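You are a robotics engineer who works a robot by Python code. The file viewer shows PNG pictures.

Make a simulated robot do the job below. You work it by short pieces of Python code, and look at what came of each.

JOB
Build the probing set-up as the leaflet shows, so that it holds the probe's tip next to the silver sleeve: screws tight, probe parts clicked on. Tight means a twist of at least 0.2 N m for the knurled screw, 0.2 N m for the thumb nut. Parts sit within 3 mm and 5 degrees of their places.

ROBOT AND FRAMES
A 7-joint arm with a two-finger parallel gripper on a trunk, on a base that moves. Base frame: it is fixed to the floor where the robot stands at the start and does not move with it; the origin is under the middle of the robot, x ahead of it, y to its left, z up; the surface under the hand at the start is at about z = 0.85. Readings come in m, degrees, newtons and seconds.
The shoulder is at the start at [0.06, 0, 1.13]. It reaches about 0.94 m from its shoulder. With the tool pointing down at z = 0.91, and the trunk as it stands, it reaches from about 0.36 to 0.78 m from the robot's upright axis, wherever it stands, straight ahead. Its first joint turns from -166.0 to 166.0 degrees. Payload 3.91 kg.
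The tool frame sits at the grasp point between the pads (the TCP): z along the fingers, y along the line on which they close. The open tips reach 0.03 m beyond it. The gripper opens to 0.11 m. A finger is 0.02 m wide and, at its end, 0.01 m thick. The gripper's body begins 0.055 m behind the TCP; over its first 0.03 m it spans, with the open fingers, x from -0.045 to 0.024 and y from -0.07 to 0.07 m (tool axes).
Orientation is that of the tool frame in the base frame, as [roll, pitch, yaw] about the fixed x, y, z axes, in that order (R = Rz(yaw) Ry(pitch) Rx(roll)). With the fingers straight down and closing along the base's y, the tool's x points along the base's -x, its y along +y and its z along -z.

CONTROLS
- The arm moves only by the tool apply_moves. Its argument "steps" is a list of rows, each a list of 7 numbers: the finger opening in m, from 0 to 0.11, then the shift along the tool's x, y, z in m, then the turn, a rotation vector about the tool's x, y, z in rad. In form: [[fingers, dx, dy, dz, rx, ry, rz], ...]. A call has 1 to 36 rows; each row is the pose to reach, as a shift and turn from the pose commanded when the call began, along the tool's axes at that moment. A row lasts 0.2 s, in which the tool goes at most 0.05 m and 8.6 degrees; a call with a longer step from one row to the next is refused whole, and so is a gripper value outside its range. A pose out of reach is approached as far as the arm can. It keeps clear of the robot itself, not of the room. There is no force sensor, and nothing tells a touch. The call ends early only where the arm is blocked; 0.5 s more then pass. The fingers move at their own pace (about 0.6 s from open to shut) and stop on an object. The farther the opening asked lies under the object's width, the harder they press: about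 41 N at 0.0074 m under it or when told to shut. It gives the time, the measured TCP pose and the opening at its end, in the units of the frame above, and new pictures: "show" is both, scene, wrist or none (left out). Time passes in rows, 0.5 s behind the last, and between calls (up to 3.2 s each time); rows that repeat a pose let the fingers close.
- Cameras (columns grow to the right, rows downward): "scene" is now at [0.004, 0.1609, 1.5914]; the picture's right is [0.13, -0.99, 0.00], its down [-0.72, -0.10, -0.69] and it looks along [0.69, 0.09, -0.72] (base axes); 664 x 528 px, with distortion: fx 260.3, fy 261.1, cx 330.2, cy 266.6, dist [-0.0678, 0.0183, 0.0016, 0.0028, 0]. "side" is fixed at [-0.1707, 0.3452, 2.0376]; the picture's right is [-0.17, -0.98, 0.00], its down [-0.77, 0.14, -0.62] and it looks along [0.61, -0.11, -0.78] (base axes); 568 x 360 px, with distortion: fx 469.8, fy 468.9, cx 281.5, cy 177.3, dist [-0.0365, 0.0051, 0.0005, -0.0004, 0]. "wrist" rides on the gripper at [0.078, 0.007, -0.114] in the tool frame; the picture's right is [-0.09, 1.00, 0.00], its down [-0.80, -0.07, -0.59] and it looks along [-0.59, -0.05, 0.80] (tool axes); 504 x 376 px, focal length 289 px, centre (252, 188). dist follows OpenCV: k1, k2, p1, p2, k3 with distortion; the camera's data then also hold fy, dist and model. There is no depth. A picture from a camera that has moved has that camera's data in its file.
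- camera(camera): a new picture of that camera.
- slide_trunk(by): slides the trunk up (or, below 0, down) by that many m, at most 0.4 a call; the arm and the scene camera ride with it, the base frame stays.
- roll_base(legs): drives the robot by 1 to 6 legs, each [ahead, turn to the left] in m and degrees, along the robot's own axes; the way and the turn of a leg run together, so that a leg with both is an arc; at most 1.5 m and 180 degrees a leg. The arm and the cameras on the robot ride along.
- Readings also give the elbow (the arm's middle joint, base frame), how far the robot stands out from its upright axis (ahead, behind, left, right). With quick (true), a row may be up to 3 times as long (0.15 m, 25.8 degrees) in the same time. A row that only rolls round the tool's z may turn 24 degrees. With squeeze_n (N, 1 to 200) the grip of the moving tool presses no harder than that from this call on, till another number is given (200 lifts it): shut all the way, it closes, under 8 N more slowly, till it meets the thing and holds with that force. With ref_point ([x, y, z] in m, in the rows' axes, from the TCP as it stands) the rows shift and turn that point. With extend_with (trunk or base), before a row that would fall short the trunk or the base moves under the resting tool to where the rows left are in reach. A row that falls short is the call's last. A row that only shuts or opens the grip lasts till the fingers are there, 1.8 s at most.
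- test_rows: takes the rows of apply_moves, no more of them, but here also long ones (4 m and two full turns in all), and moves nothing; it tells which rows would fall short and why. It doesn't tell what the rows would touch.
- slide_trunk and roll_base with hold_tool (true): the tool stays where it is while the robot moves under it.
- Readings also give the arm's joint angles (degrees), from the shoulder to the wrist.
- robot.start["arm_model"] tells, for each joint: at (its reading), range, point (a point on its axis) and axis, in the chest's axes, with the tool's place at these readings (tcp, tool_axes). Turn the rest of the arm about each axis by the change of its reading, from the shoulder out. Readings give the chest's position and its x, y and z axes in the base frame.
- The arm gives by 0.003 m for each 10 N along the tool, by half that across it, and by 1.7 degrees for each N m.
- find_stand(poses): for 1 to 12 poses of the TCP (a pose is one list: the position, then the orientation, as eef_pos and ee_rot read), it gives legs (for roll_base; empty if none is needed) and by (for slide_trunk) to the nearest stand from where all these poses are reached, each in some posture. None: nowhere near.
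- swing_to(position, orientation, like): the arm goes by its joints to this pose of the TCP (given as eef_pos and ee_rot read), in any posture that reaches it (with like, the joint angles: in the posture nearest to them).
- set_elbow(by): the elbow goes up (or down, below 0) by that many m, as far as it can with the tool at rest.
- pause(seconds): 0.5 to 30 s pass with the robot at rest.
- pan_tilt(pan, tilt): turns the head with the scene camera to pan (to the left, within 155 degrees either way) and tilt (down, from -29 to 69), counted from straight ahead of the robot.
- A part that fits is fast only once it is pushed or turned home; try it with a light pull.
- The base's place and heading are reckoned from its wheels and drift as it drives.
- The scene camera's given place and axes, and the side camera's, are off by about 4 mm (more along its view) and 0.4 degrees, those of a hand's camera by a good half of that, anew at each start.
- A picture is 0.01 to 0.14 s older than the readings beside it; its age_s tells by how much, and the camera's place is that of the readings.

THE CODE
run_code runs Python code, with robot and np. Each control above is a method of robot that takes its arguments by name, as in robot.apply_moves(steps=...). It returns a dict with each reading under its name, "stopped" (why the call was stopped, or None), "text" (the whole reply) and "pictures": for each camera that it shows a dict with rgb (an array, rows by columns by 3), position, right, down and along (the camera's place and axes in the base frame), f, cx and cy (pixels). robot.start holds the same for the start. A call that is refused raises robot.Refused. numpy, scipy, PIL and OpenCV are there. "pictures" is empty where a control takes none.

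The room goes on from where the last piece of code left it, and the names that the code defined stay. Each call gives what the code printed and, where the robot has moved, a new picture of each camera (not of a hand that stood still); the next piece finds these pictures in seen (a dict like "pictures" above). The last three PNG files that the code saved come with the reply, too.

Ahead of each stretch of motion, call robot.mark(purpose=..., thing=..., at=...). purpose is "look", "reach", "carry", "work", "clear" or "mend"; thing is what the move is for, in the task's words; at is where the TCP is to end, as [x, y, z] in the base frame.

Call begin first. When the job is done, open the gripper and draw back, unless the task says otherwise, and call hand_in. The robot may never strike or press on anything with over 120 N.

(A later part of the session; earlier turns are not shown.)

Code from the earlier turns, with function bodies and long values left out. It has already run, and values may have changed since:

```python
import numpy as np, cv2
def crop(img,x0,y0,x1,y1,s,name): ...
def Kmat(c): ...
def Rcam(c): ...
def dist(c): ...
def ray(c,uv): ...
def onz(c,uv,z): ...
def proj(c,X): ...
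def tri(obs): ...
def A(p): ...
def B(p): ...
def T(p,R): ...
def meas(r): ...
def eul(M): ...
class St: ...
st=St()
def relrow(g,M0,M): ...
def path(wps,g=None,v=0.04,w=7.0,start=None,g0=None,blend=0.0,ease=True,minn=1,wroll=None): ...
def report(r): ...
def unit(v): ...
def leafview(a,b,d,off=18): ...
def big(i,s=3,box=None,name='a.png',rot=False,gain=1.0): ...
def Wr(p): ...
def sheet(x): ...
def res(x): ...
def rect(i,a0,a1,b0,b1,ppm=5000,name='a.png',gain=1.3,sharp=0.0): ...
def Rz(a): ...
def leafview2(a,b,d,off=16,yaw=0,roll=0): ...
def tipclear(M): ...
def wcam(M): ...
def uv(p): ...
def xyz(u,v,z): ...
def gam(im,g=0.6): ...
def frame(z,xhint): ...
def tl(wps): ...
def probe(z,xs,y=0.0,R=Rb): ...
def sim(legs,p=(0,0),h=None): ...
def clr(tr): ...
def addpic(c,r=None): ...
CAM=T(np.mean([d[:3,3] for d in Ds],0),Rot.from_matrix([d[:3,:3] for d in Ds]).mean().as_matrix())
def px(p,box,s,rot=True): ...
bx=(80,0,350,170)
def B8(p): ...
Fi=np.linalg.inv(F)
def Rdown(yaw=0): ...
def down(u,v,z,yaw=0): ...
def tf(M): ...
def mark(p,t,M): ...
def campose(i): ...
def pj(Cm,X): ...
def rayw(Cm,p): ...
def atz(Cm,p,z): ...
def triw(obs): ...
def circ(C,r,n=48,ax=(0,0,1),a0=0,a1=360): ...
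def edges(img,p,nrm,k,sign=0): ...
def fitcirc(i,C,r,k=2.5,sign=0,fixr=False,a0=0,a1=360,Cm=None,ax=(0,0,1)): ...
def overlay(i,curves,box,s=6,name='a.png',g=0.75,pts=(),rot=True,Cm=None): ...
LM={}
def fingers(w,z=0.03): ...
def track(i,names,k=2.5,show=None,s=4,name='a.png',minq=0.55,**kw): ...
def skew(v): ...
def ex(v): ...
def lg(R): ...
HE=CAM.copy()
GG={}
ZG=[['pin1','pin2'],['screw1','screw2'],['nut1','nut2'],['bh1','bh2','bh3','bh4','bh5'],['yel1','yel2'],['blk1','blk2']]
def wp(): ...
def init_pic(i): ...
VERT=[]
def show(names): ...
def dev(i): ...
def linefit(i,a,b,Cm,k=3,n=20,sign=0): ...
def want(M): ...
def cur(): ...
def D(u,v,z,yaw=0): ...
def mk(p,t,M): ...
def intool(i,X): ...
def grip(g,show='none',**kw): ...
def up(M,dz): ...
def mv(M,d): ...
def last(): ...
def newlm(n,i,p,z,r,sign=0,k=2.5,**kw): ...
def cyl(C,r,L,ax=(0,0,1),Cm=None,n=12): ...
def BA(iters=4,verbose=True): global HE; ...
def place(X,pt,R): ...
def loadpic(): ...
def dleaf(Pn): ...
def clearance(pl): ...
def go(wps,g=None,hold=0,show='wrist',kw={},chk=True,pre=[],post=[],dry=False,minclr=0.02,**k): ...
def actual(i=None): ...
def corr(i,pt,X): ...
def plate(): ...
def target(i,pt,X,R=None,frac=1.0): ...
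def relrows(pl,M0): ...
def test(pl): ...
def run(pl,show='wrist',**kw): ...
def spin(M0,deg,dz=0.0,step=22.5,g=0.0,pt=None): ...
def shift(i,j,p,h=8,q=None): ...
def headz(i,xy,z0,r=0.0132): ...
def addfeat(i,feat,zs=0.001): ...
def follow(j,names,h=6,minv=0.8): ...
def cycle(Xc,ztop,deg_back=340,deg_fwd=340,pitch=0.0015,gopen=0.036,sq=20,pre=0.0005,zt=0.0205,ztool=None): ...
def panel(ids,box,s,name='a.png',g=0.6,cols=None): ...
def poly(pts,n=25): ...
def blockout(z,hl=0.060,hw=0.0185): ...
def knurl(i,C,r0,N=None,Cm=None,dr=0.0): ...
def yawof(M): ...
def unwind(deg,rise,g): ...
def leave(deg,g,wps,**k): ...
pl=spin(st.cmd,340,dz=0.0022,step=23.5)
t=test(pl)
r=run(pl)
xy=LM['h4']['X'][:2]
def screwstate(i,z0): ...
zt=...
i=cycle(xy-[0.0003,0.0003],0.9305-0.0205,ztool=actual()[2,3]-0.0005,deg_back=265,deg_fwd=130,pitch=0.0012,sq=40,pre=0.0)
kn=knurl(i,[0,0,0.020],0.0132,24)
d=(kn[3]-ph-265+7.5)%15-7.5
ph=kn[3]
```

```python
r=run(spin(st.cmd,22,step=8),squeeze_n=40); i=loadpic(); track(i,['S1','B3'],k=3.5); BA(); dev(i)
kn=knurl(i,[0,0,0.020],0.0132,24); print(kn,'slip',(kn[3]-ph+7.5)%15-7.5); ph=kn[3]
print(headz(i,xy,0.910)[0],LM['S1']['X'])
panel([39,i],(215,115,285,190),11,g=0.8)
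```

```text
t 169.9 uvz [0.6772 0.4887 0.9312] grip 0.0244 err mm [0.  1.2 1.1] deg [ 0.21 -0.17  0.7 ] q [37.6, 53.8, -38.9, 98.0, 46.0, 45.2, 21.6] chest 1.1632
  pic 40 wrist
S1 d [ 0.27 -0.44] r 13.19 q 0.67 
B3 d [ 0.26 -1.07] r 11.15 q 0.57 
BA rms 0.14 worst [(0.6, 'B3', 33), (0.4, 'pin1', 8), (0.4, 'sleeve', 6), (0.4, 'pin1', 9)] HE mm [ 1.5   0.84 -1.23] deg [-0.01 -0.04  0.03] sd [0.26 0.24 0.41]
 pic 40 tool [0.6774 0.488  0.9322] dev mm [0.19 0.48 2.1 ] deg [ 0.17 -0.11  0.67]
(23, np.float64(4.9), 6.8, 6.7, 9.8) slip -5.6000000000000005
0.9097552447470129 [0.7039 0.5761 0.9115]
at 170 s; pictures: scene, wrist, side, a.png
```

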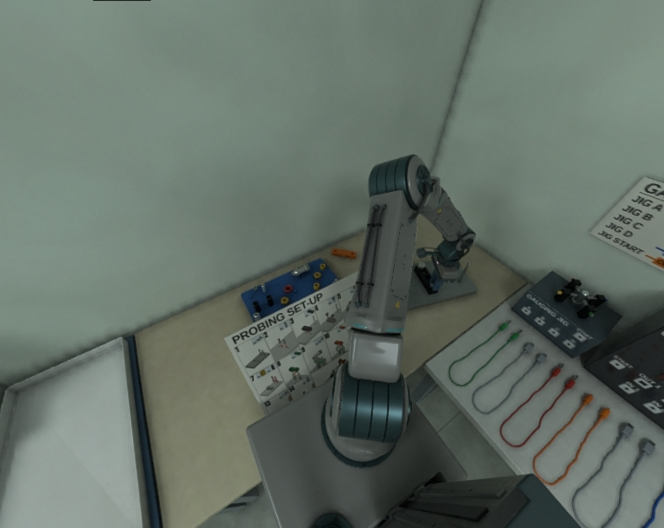

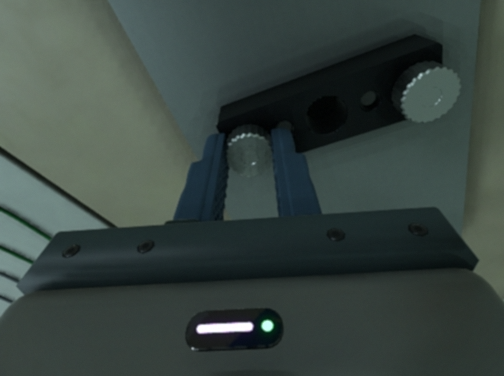

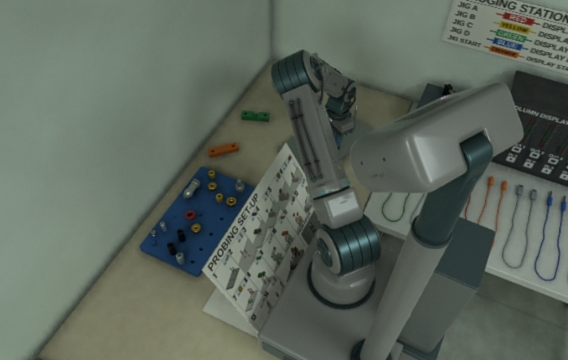

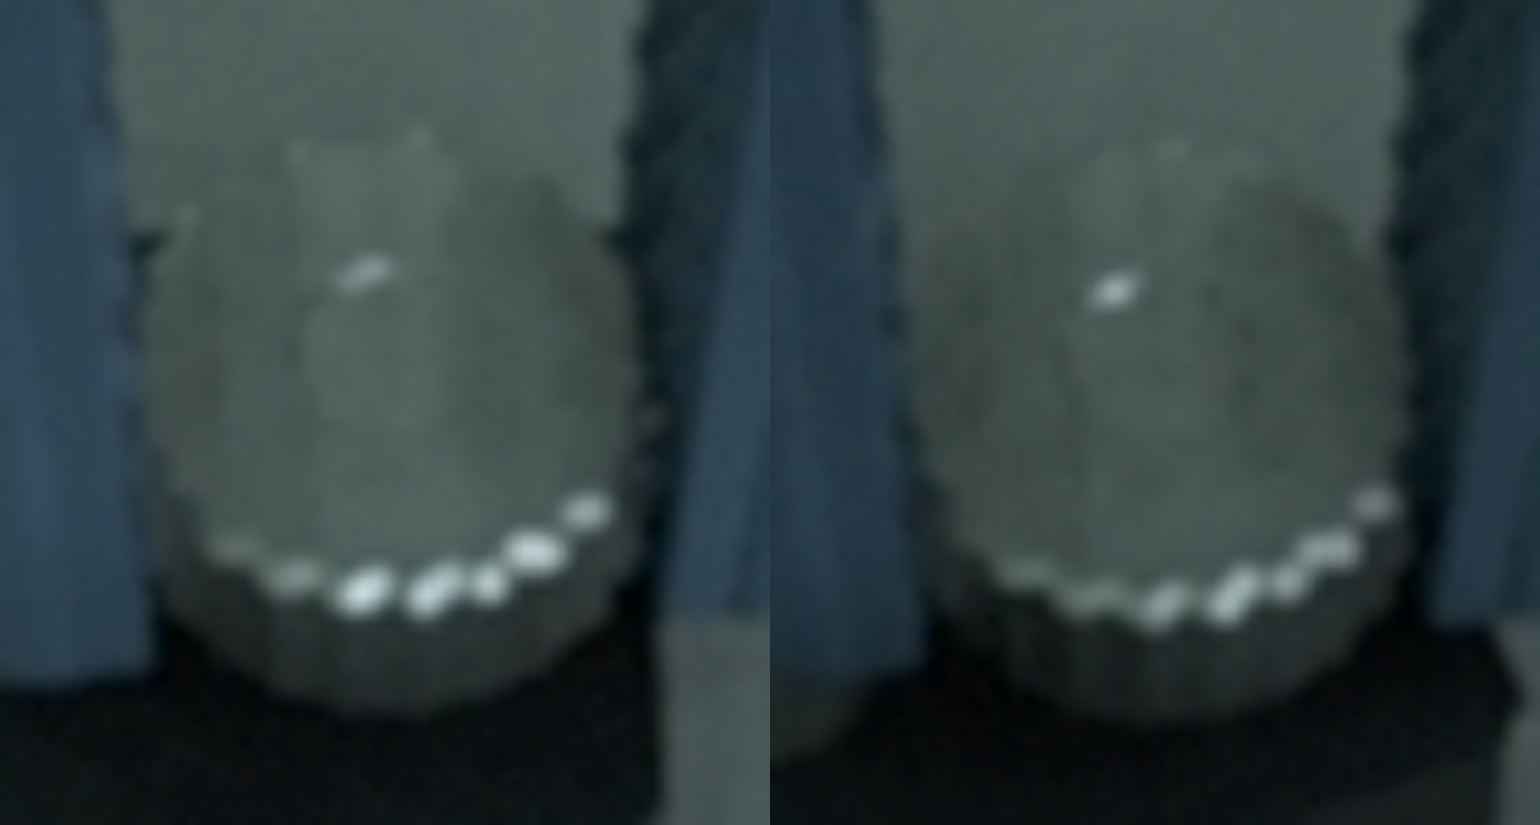

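```python
M=up(cur(),0.001); y0=yawof(M); print(y0)
mk('clear','knurled screw',up(M,0.04))
go([],pre=[(0.042,M)],show='none',kw=dict(squeeze_n=200))
show(['bush']); X=LM['bush']['X']; Gp=D(X[0],X[1],X[2]+0.03-0.0065); x,y,z=M[:3,3]
mk('reach','flanged bush',Gp)
r=go([D(x,y,z+0.025,y0+3),D(x-0.01,y+0.01,z+0.07,y0+18),D(0.49,0.70,1.0,-35),up(Gp,0.085),up(Gp,0.02),Gp],g=0.042,v=[0.02,0.04,0.045,0.045,0.03,0.012],w=8.3,blend=2)
i=last(); track(i,['bush','t3','nut1'],show=(50,70,450,230),s=4); BA(); dev(i); print(intool(i,LM['bush']['X']))
```

```text
236.89084638100505
1 rows, clearance (0.143, 0.325)
t 171.2 uvz [0.6774 0.4889 0.9308] grip 0.0423 err mm [ 0.3  1.4 -0.3] deg [ 0.21 -0.17  0.2 ] q [37.5, 53.9, -39.0, 97.9, 46.1, 45.3, 22.2] chest 1.1632
  bush [0.3342 0.6792 0.8792] sd [0.5 0.4 0.8] r 15.2 [6, 7, 22, 32]
22 rows, clearance (0.031, 0.13)
t 175.9 uvz [0.3329 0.6798 0.9024] grip 0.0423 err mm [-1.3  0.5 -0.3] deg [0.1  0.   0.19] q [9.6, 41.7, -10.4, 119.1, 19.7, 20.7, -37.8] chest 1.1633
  pic 41 wrist
bush d [-0.85  0.79] r 15.2 q 0.75 
t3 d [0.02 0.89] r 5.57 q 1.0 
nut1 d [-0.71  1.2 ] r 13.58 q 0.87 
BA rms 0.14 worst [(0.6, 'B3', 33), (0.4, 'pin1', 8), (0.4, 'sleeve', 6), (0.4, 'pin1', 9)] HE mm [ 1.55  0.8  -1.22] deg [ 0.   -0.05 -0.02] sd [0.26 0.23 0.41]
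 pic 41 tool [0.3337 0.6794 0.9027] dev mm [-0.5   0.13 -0.02] deg [ 0.03 -0.06  0.1 ]
[-0.0001 -0.0008  0.0238]
at 176 s; pictures: scene, wrist, side, a.png
```

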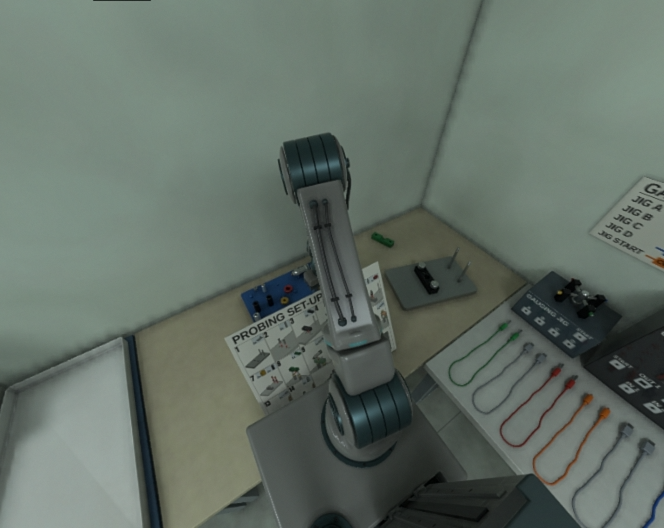

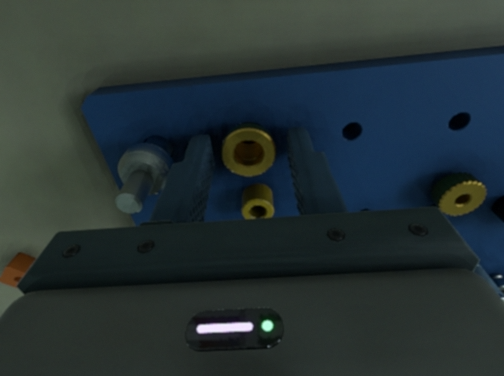

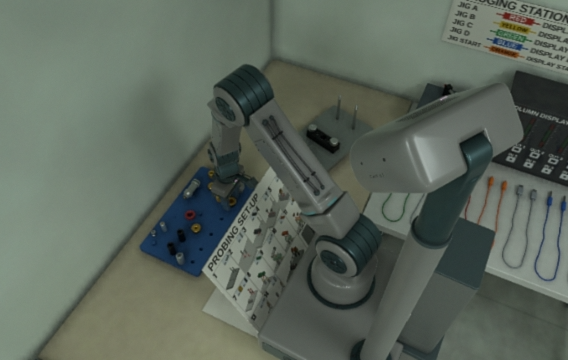

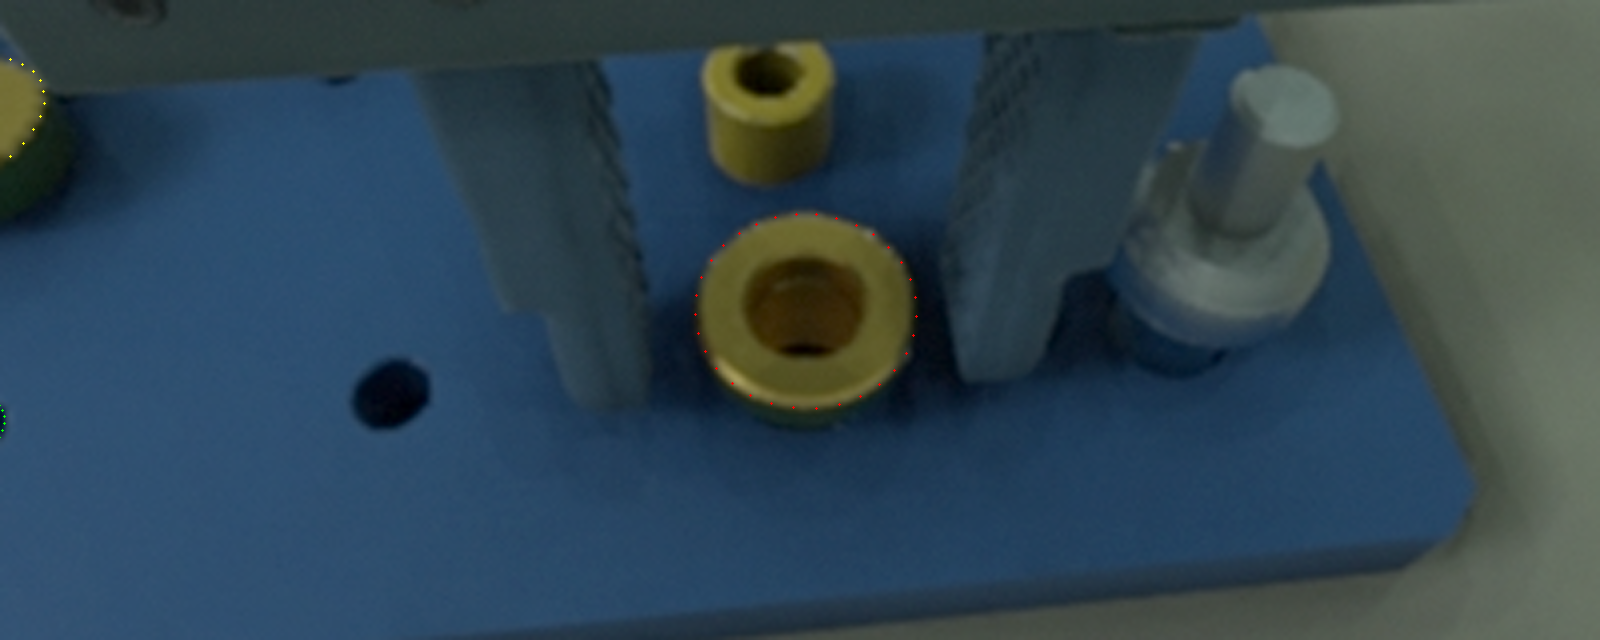

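```python
b41=(50,70,450,230)
newlm('t4',41,px((391,394),b41,4),LM['t1']['X'][2],0.0053,1); ZG.append(['t3','t4'])
X,e=triw([(41,px((1284,109),b41,4)),(32,(30,190)),(6,px((1196,490),bx,5))]); print(X,e)
LM['mand']=dict(X=X,r=0.006,obs={}); track(41,['mand']); track(32,['mand']); track(6,['mand'])
BA(); show(['mand','bush'])
HP=np.array([0,0,0.0238]); M=target(41,HP,LM['bush']['X'],Rdown(0))
PC,PA,PD,PY=plate(); ZB=LM['B3']['X'][2]; bot=np.array([0,0,0.0238+0.025])
Tg=place(np.r_[LM['B3']['X'][:2],ZB+0.030],bot,Rdown(PY-45))
mk('carry','flanged bush',up(Tg,-0.048))
r=go([up(M,0.025),mv(M,[0,0.005,0.10]),D(0.47,0.70,1.01,-25),up(Tg,0.03),Tg],pre=[(0.035,M),(0.0,M)],v=[0.015,0.03,0.045,0.045,0.02],w=8.3,blend=2)
i=last(); newlm('S2',i,pj(campose(i),np.r_[LM['h4']['X'][:2],0.9115])[0],0.9115,0.0133,k=3); VERT.append(('S2','h4',np.array([0,0,0.040]),(0.0002,0.0002,0.002))); ZG.append(['S1','S2'])
track(i,['S1','S2','B3'],show=(150,40,380,200),s=6); BA(); dev(i)
f=fitcirc(i,HP,0.0152,Cm=HE); print(f['C'],f['r'],f['q']); print(intool(i,LM['B3']['X']))
overlay(i,[cyl(HP,0.0152,0.007),cyl(HP+[0,0,0.007],0.011,0.018)],(205,95,295,190),10,'b.png',Cm=HE)
```

```text
t4 [0.2743 0.6784 0.8643] 5.5 1.0
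[0.3901 0.6805 0.9147] [array([-0.6,  0.3]), array([ 0.3, -0. ]), array([ 0.1, -0.1])]
mand d [0.64 0.9 ] r 6.06 q 0.92 
mand d [0.01 0.31] r 6.03 q 0.92 
mand d [0.1  0.06] r 6.4 q 0.98 
BA rms 0.14 worst [(0.6, 'B3', 33), (0.4, 'pin1', 8), (0.4, 'sleeve', 6), (0.4, 'pin1', 9)] HE mm [ 1.55  0.79 -1.22] deg [-0.   -0.05 -0.02] sd [0.26 0.23 0.41]
  mand [0.3896 0.6804 0.9154] sd [0.5 0.5 0.7] r 6.0 [41, 32, 6]
  bush [0.3345 0.6796 0.8789] sd [0.3 0.4 0.6] r 15.2 [6, 7, 22, 32, 41]
19 rows, clearance (0.033, 0.138)
t 180.3 uvz [0.6908 0.5317 0.9752] grip 0.029 err mm [ 0.4 -0.1  1.4] deg [0.22 0.01 0.3 ] q [41.6, 49.0, -29.2, 90.6, 29.7, 48.2, -22.8] chest 1.1633
  pic 42 wrist
S2 [0.6774 0.4875 0.9115] 13.39 0.9166666666666666
S1 d [-0.91 -0.98] r 13.08 q 0.6 
S2 d [0. 0.] r 13.38 q 0.92 
B3 d [ 0.78 -0.57] r 10.92 q 0.5 REJ
BA rms 0.14 worst [(0.6, 'B3', 33), (0.4, 'pin1', 8), (0.4, 'sleeve', 6), (0.4, 'S1', 33)] HE mm [ 1.57  0.81 -1.18] deg [-0.   -0.07 -0.02] sd [0.26 0.23 0.41]
 pic 42 tool [0.6905 0.5323 0.9745] dev mm [0.06 0.44 0.6 ] deg [ 0.07 -0.01  0.18]
[ 0.0002 -0.0001  0.024 ] 0.014954507381714334 0.8666666666666667
[ 0.0004 -0.0005  0.0796]
at 180 s; pictures: scene, wrist, side, a.png, b.png
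```

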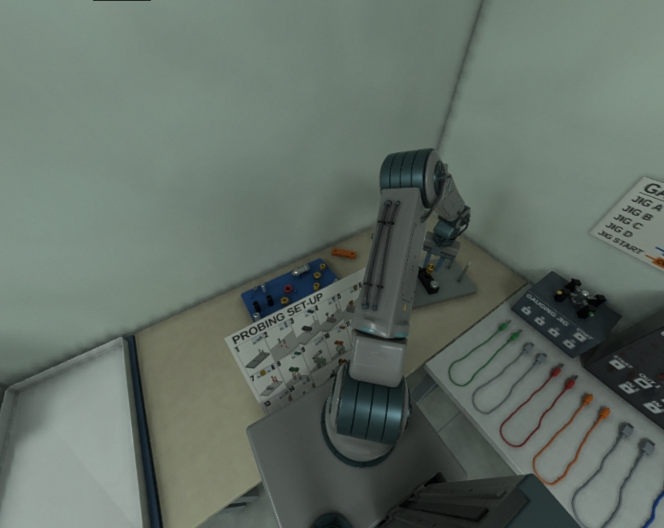

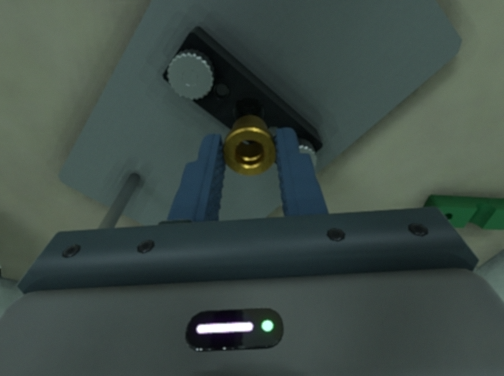

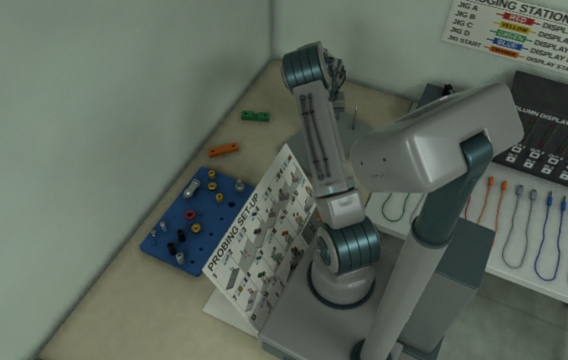

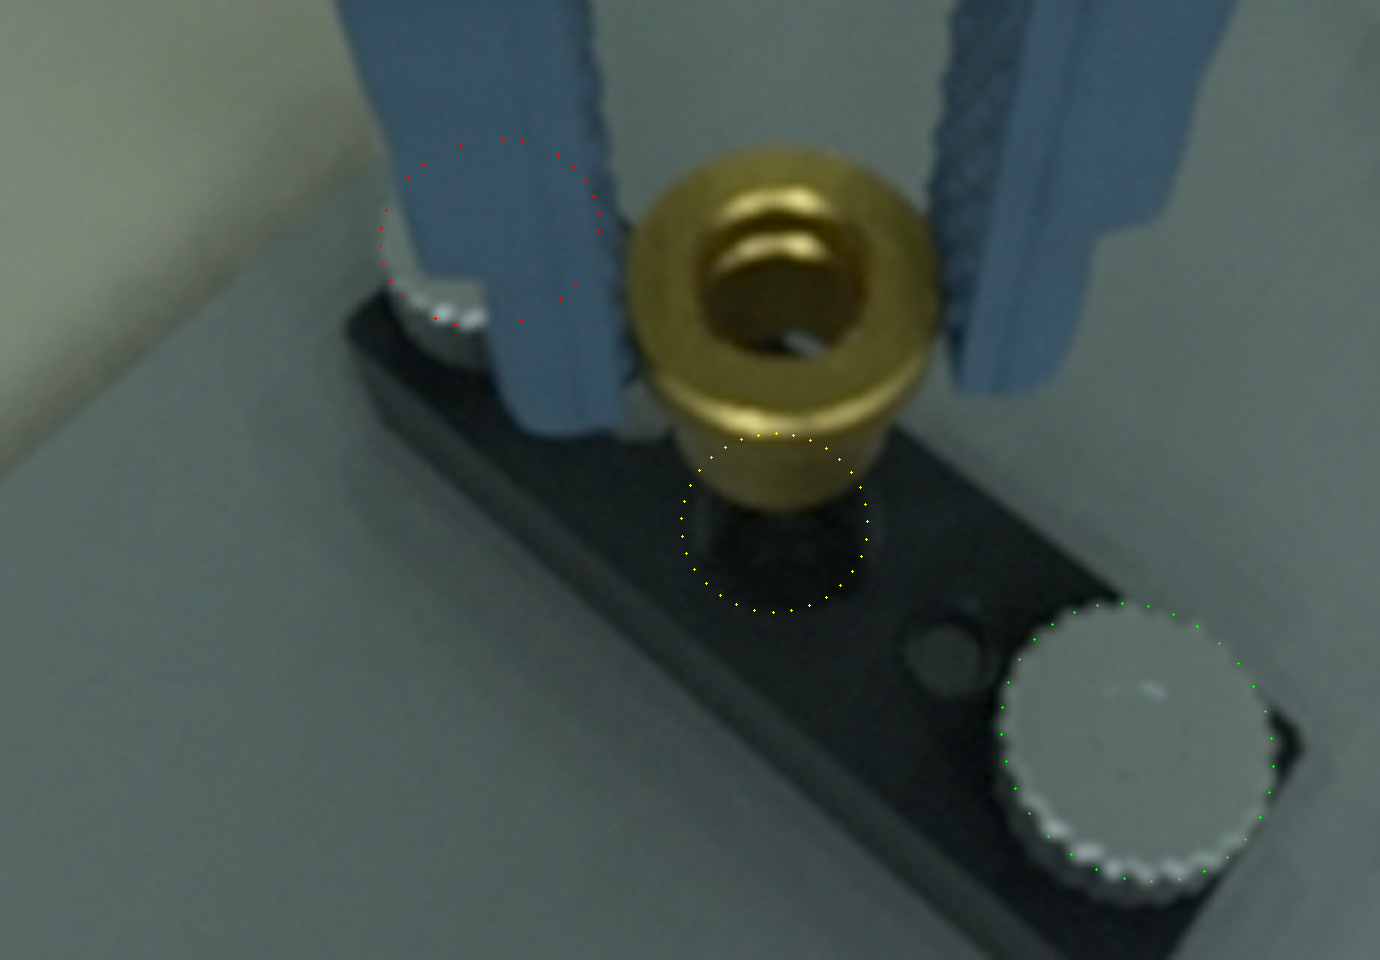

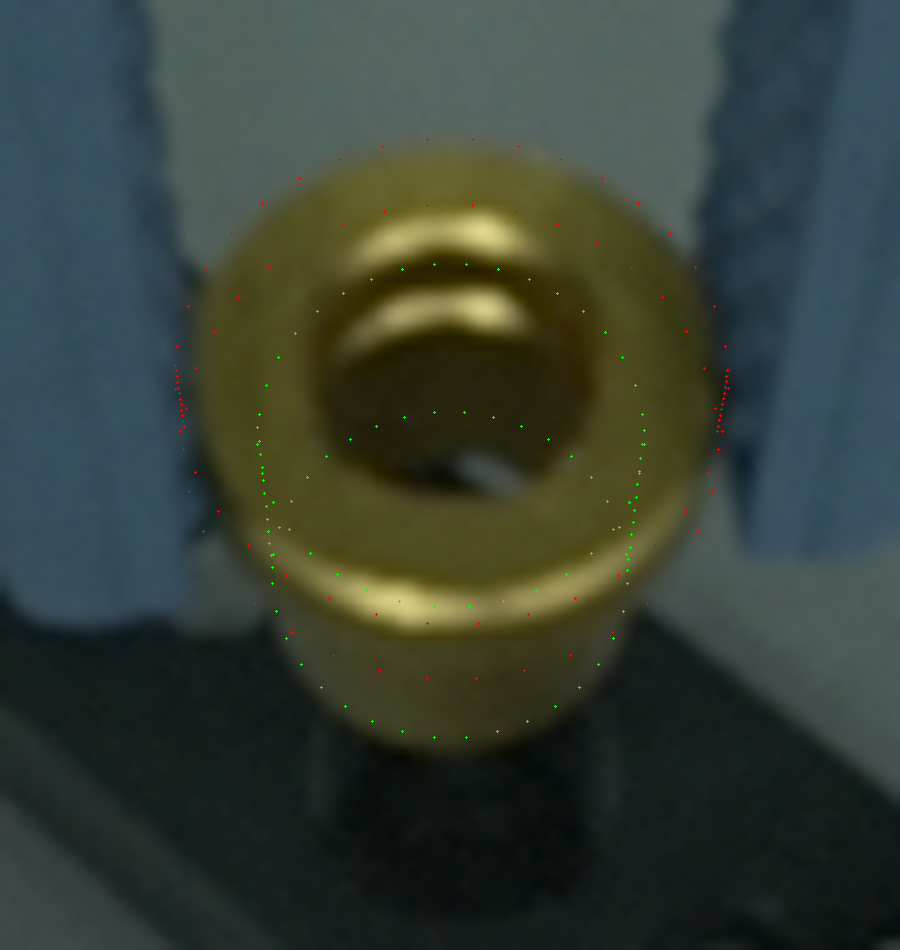

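```python
LM['S1']['obs'].pop(42); BA()
bot=np.array([0.0002,-0.0001,0.0508]); X=np.r_[LM['B3']['X'][:2],ZB-0.020]
Tg=target(42,bot,X,Rdown(PY-45),0.8); print(Tg[:3,3])
mk('work','flanged bush',Tg)
r=go([up(Tg,0.026),up(Tg,0.014),up(Tg,-0.004)],v=[0.012,0.005,0.007])
i=loadpic(); track(i,['S2'],show=(130,50,380,220),s=6); BA(); dev(i)
f=fitcirc(i,HP,0.0152,Cm=HE); print(f['C'],f['r'],f['q'])
```

```text
BA rms 0.14 worst [(0.6, 'B3', 33), (0.4, 'pin1', 8), (0.4, 'sleeve', 6), (0.4, 'pin1', 9)] HE mm [ 1.54  0.8  -1.22] deg [ 0.   -0.05 -0.02] sd [0.26 0.23 0.41]
[0.6905 0.5318 0.9256]
9 rows, clearance (0.147, 0.285)
t 182.2 uvz [0.6913 0.531  0.9274] grip 0.029 err mm [ 0.8 -0.8  5.8] deg [ 0.   -0.14 -0.15] q [43.2, 53.7, -26.8, 90.3, 31.6, 43.8, -23.7] chest 1.1635
  pic 43 wrist
S2 d [-1.15  0.23] r 13.28 q 0.68 
BA rms 0.14 worst [(0.6, 'B3', 33), (0.4, 'pin1', 8), (0.4, 'sleeve', 6), (0.4, 'pin1', 9)] HE mm [ 1.54  0.83 -1.21] deg [ 0.01 -0.05 -0.02] sd [0.26 0.23 0.41]
 pic 43 tool [0.6905 0.5312 0.9269] dev mm [-0.06 -0.58  5.33] deg [-0.03 -0.13 -0.15]
[ 0.0001 -0.0002  0.0238] 0.01524971243715962 0.7166666666666667
at 182 s; pictures: scene, wrist, side, a.png
```

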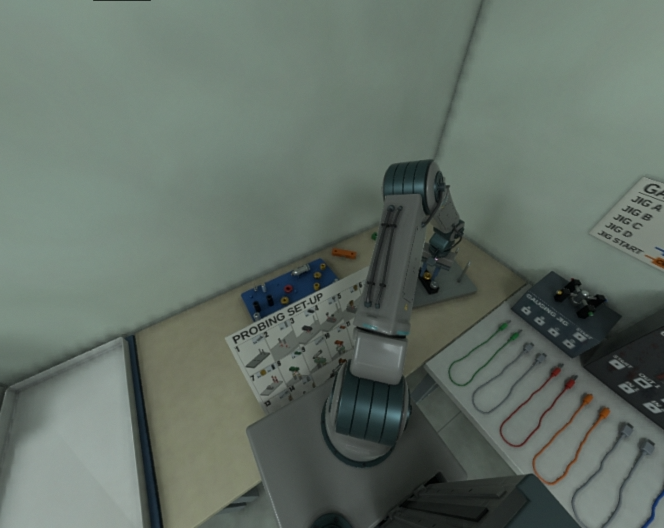

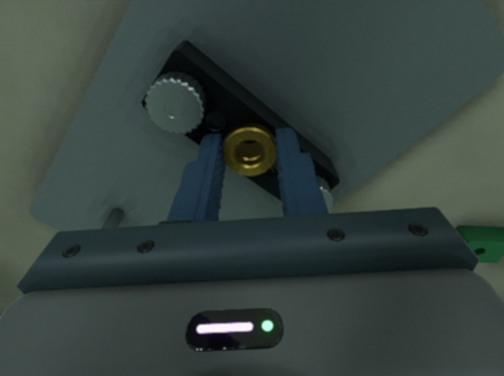

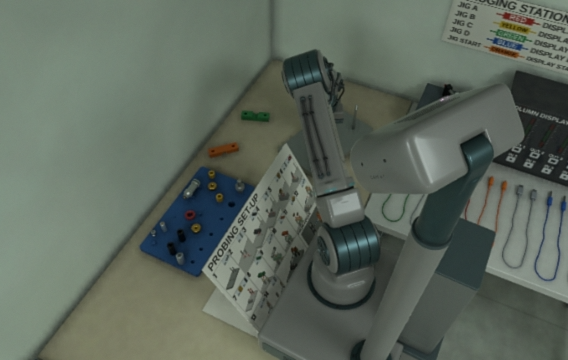

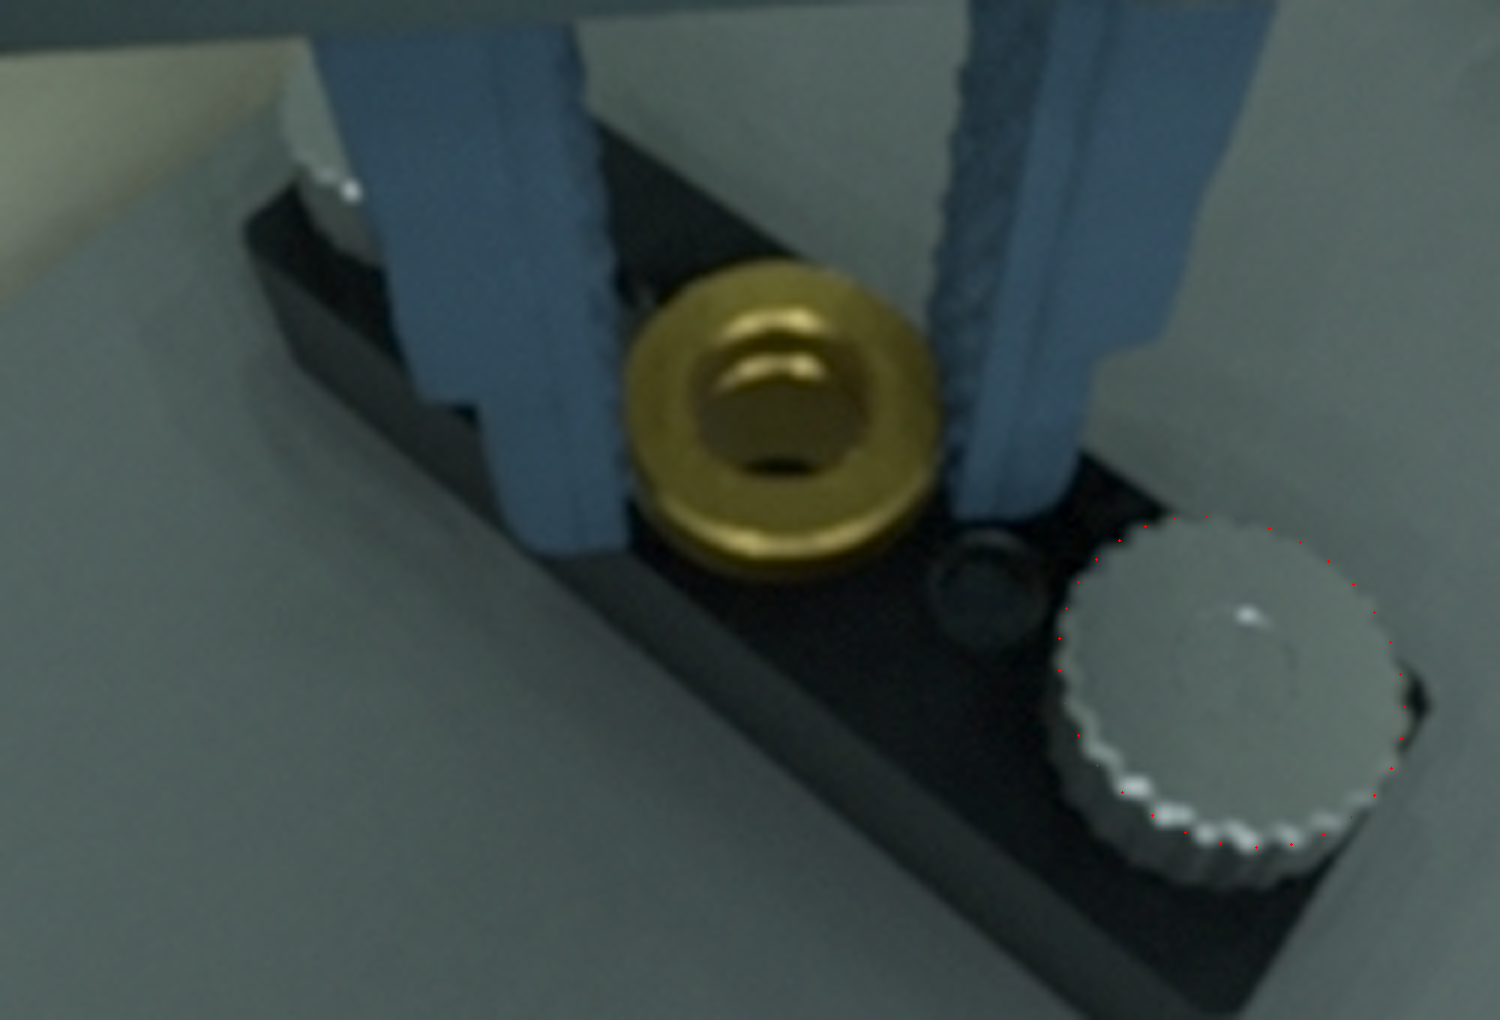

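```python
LM['BU']=dict(X=actual()[:3,:3]@HP+actual()[:3,3],r=0.0152,obs={}); VERT.append(('BU','B3',np.array([0,0,0.008]),(0.0001,0.0001,0.001))); track(43,['BU']); BA()
M=up(cur(),0.005); y0=yawof(M); y0=y0-360 if y0>180 else y0
mk('clear','flanged bush',up(M,0.04))
go([],pre=[(0.0,M),(0.04,M)],show='none')
show(['red']); X=LM['red']['X']; Gp=D(X[0],X[1],X[2]+0.025); x,y,z=M[:3,3]
mk('reach','red ring',Gp)
r=go([up(M,0.025),D(x-0.01,y+0.01,z+0.07,y0+5),D(0.49,0.72,1.0,-25),up(Gp,0.095),up(Gp,0.045)],g=0.042,v=[0.02,0.04,0.045,0.045,0.03],w=8.3,blend=2)
i=last(); track(i,['red','nut1','yel2','nut2','blk1'],show=(0,0,504,230),s=3); BA(); dev(i); show(['red','nut2','yel2','blk1'])
```

```text
BU d [-0.42 -0.08] r 15.25 q 0.73 
BA rms 0.14 worst [(0.5, 'B3', 33), (0.4, 'pin1', 8), (0.4, 'sleeve', 6), (0.4, 'pin1', 9)] HE mm [ 1.55  0.91 -1.24] deg [ 0.01 -0.05 -0.02] sd [0.26 0.22 0.41]
2 rows, clearance (0.147, 0.285)
t 182.9 uvz [0.6917 0.5309 0.9274] grip 0.0398 err mm [ 1.1 -0.9  0.8] deg [-0.04 -0.05 -0.25] q [43.2, 53.5, -26.8, 90.4, 31.6, 43.8, -23.7] chest 1.1641
  red [0.2405 0.7676 0.8718] sd [0.5 0.9 1.7] r 14.6 [6, 7]
18 rows, clearance (0.06, 0.072)
t 187.0 uvz [0.241  0.7669 0.9434] grip 0.0414 err mm [ 0.4 -0.7  1.6] deg [-0.   -0.1  -0.31] q [-6.5, 42.3, -14.5, 106.4, 17.7, 33.4, -20.7] chest 1.1645
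  pic 44 wrist
red d [ 0.2  -0.86] r 15.06 q 0.95 
nut1 d [-0.71 -1.17] r 13.27 q 0.78 
yel2 d [ 0.16 -1.08] r 10.2 q 0.93 
nut2 d [ 0.25 -0.37] r 13.45 q 0.88 
blk1 d [ 2.01 -1.53] r 9.91 q 0.65 
BA rms 0.15 worst [(0.5, 'B3', 33), (0.5, 'pin1', 8), (0.4, 'sleeve', 6), (0.4, 'pin1', 9)] HE mm [ 1.49  0.96 -1.25] deg [ 0.02 -0.03  0.01] sd [0.25 0.22 0.41]
 pic 44 tool [0.2405 0.7679 0.943 ] dev mm [-0.03  0.28  1.04] deg [-0.05 -0.1  -0.28]
  red [0.2403 0.7671 0.8725] sd [0.3 0.5 1.1] r 14.6 [6, 7, 44]
  nut2 [0.359  0.7622 0.8796] sd [0.4 0.4 0.5] r 13.5 [6, 7, 44]
  yel2 [0.3323 0.7201 0.8811] sd [0.5 0.4 0.9] r 10.2 [6, 7, 44]
  blk1 [0.1618 0.742  0.9072] sd [0.2 0.3 0.7] r 9.5 [6, 7, 44]
at 187 s; pictures: scene, wrist, side, a.png
```

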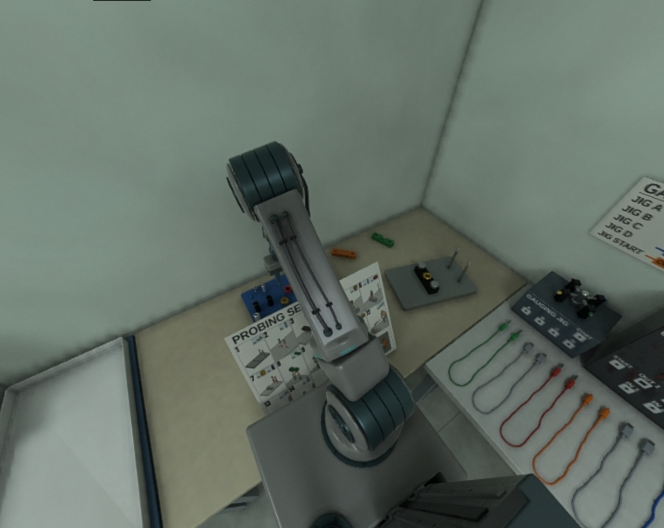

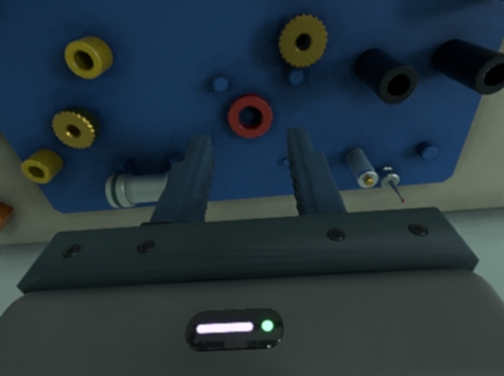

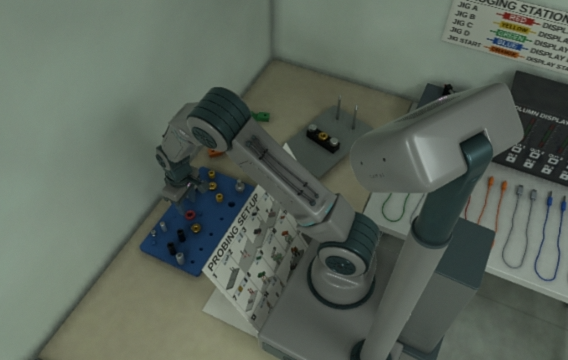

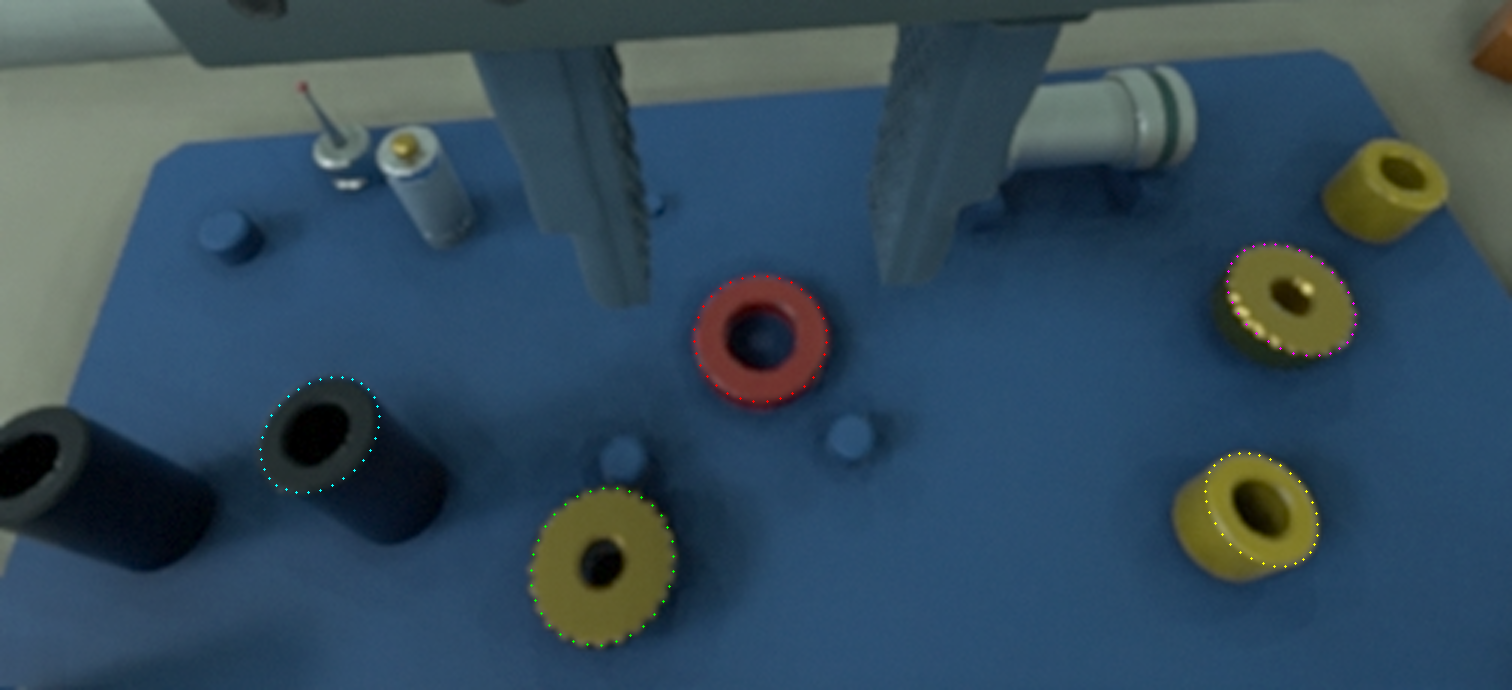

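```python
track(44,['yel1','ext','blk2']); BA(); show(['t1','t4','red','ext','blk2','yel1'])
X=LM['red']['X']; Gp=target(44,np.zeros(3),[X[0],X[1],0.8972],Rdown(0),0.6)
r=go([up(Gp,0.015),Gp],g=0.04,v=[0.02,0.01])
i=last(); track(i,['red','nut1','yel2','nut2'],show=(0,0,504,230),s=3); BA(); dev(i); print(intool(i,LM['red']['X']),LM['red']['X'])
```

```text
yel1 d [0.05 0.22] r 10.25 q 0.9 
ext d [ 0.61 -0.05] r 6.69 q 1.0 
blk2 d [0.99 0.02] r 9.71 q 0.32 REJ
BA rms 0.14 worst [(0.5, 'B3', 33), (0.5, 'pin1', 8), (0.4, 'sleeve', 6), (0.4, 'pin1', 9)] HE mm [ 1.5   0.97 -1.25] deg [ 0.02 -0.03  0.01] sd [0.25 0.22 0.41]
  t1 [0.1145 0.6762 0.8642] sd [0.3 0.3 0.6] r 5.4 [15, 22]
  t4 [0.2742 0.6784 0.8642] sd [0.3 0.4 0.6] r 5.5 [41]
  red [0.2403 0.7671 0.8725] sd [0.3 0.5 1.1] r 14.6 [6, 7, 44]
  ext [0.1648 0.8064 0.8995] sd [0.3 0.5 0.8] r 6.6 [6, 7, 44]
  blk2 [0.1142 0.7414 0.9072] sd [0.3 0.4 0.7] r 9.3 [6, 7]
  yel1 [0.4    0.7905 0.8812] sd [0.7 0.6 0.9] r 10.3 [6, 7, 44]
5 rows, clearance (0.123, 0.073)
t 188.4 uvz [0.2401 0.7675 0.8968] grip 0.04 err mm [-0.2  0.5  0.2] deg [-0.03 -0.16 -0.09] q [-4.8, 47.8, -12.2, 105.7, 18.9, 28.6, -21.9] chest 1.1645
  pic 45 wrist
red d [-0.55 -0.53] r 14.96 q 0.82 
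nut1 d [-0.9  -0.97] r 13.26 q 0.72 
yel2 d [-0.93 -0.17] r 10.12 q 0.98 
nut2 d [-0.52  0.18] r 13.5 q 0.87 
BA rms 0.14 worst [(0.5, 'B3', 33), (0.5, 'pin1', 8), (0.4, 'sleeve', 6), (0.4, 'pin1', 9)] HE mm [ 1.47  1.   -1.27] deg [ 0.02 -0.02  0.03] sd [0.25 0.21 0.41]
 pic 45 tool [0.24   0.7677 0.8968] dev mm [-0.38  0.67  0.24] deg [-0.07 -0.16 -0.16]
[ 0.0005 -0.0004  0.0245] [0.2404 0.7672 0.8723]
at 188 s; pictures: scene, wrist, side, a.png
```

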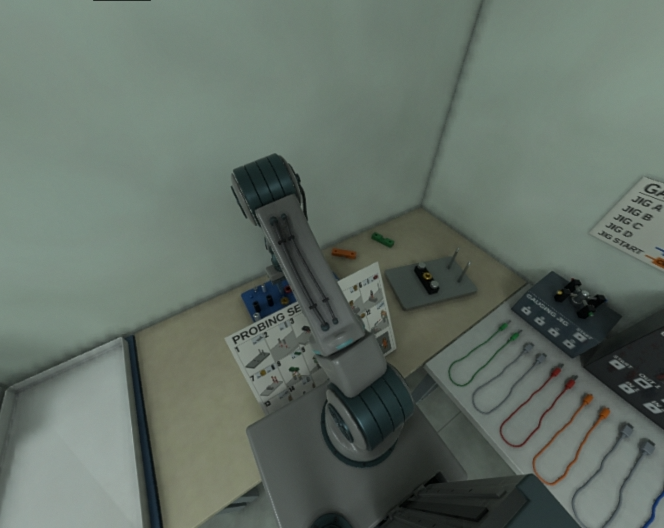

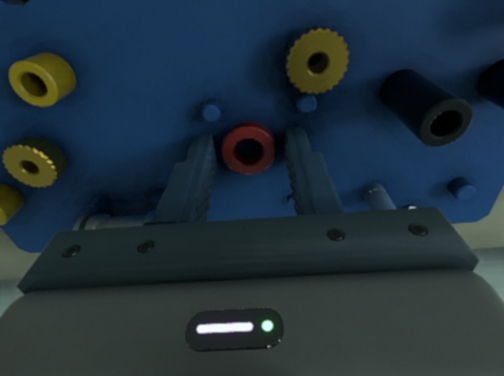

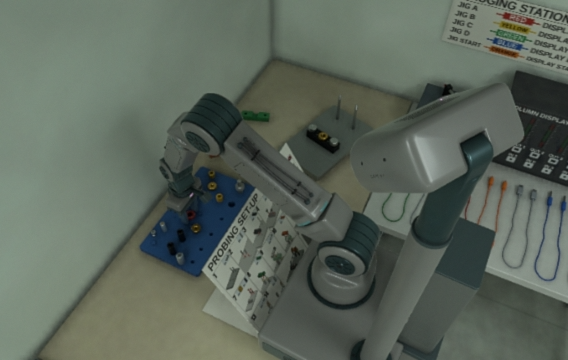

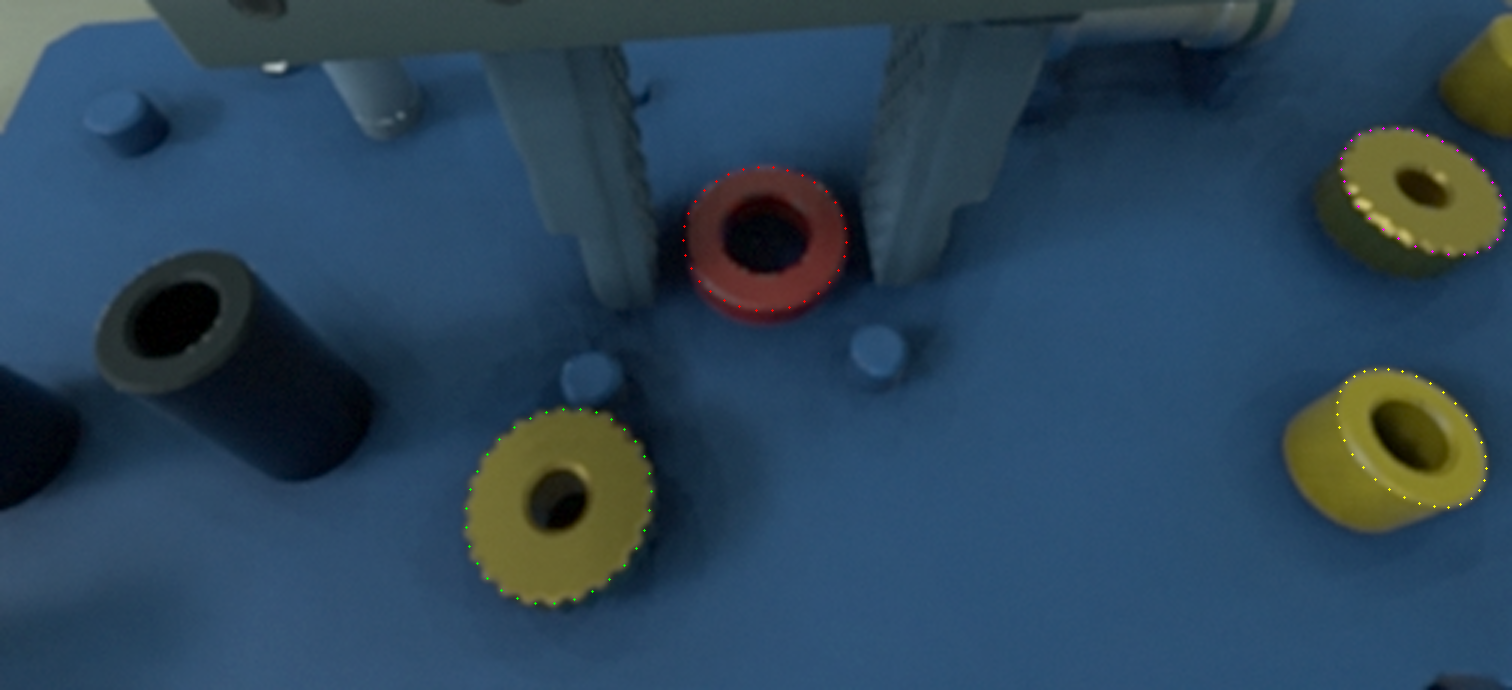

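```python
track(45,['blk1']); BA(verbose=False)
HP=intool(45,LM['red']['X'])*[1,0,1]; M=cur(); bot=HP+[0,0,0.0075]
Tg=place(LM['BU']['X']+[0,0,0.035],bot,Rdown(-75))
mk('carry','red ring',up(Tg,-0.035))
r=go([up(M,0.025),mv(M,[0.005,0,0.095]),D(0.47,0.72,1.0,-25),up(Tg,0.03),Tg],pre=[(0.0,M)],v=[0.015,0.03,0.045,0.045,0.02],w=8.3,blend=2)
i=last(); track(i,['S1','S2'],show=(130,40,380,200),s=6,minq=0.7); BA(); dev(i)
f=fitcirc(i,HP,0.015,Cm=HE); print(f['C'],f['r'],f['q'],HP); print(intool(i,LM['BU']['X']))
overlay(i,[cyl(HP,0.015,0.0075),pj(campose(i),circ(LM['BU']['X'],0.0152))],(205,85,295,190),10,'b.png',Cm=HE)
```

```text
blk1 d [ 0.79 -0.1 ] r 9.87 q 0.72 
21 rows, clearance (0.056, 0.073)
t 193.1 uvz [0.6914 0.5312 0.9694] grip 0.0285 err mm [ 0.3 -0.6 -0.3] deg [-0.08  0.29  0.09] q [39.9, 50.6, -32.1, 90.3, 33.0, 49.1, -11.6] chest 1.164
  pic 46 wrist
S1 d [-0.15  0.36] r 13.43 q 0.72 
S2 d [0.41 0.83] r 13.31 q 0.85 
BA rms 0.15 worst [(0.6, 'B3', 33), (0.5, 'pin1', 8), (0.4, 'sleeve', 6), (0.4, 'pin1', 9)] HE mm [ 1.47  1.   -1.27] deg [ 0.01 -0.02  0.03] sd [0.25 0.21 0.41]
 pic 46 tool [0.6913 0.5313 0.9699] dev mm [ 0.18 -0.37  0.15] deg [-0.07  0.21  0.04]
[0.0002 0.0001 0.0242] 0.014731531919559568 0.8 [ 0.0006 -0.      0.0244]
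[0.0004 0.0005 0.0669]
at 193 s; pictures: scene, wrist, side, a.png, b.png
```

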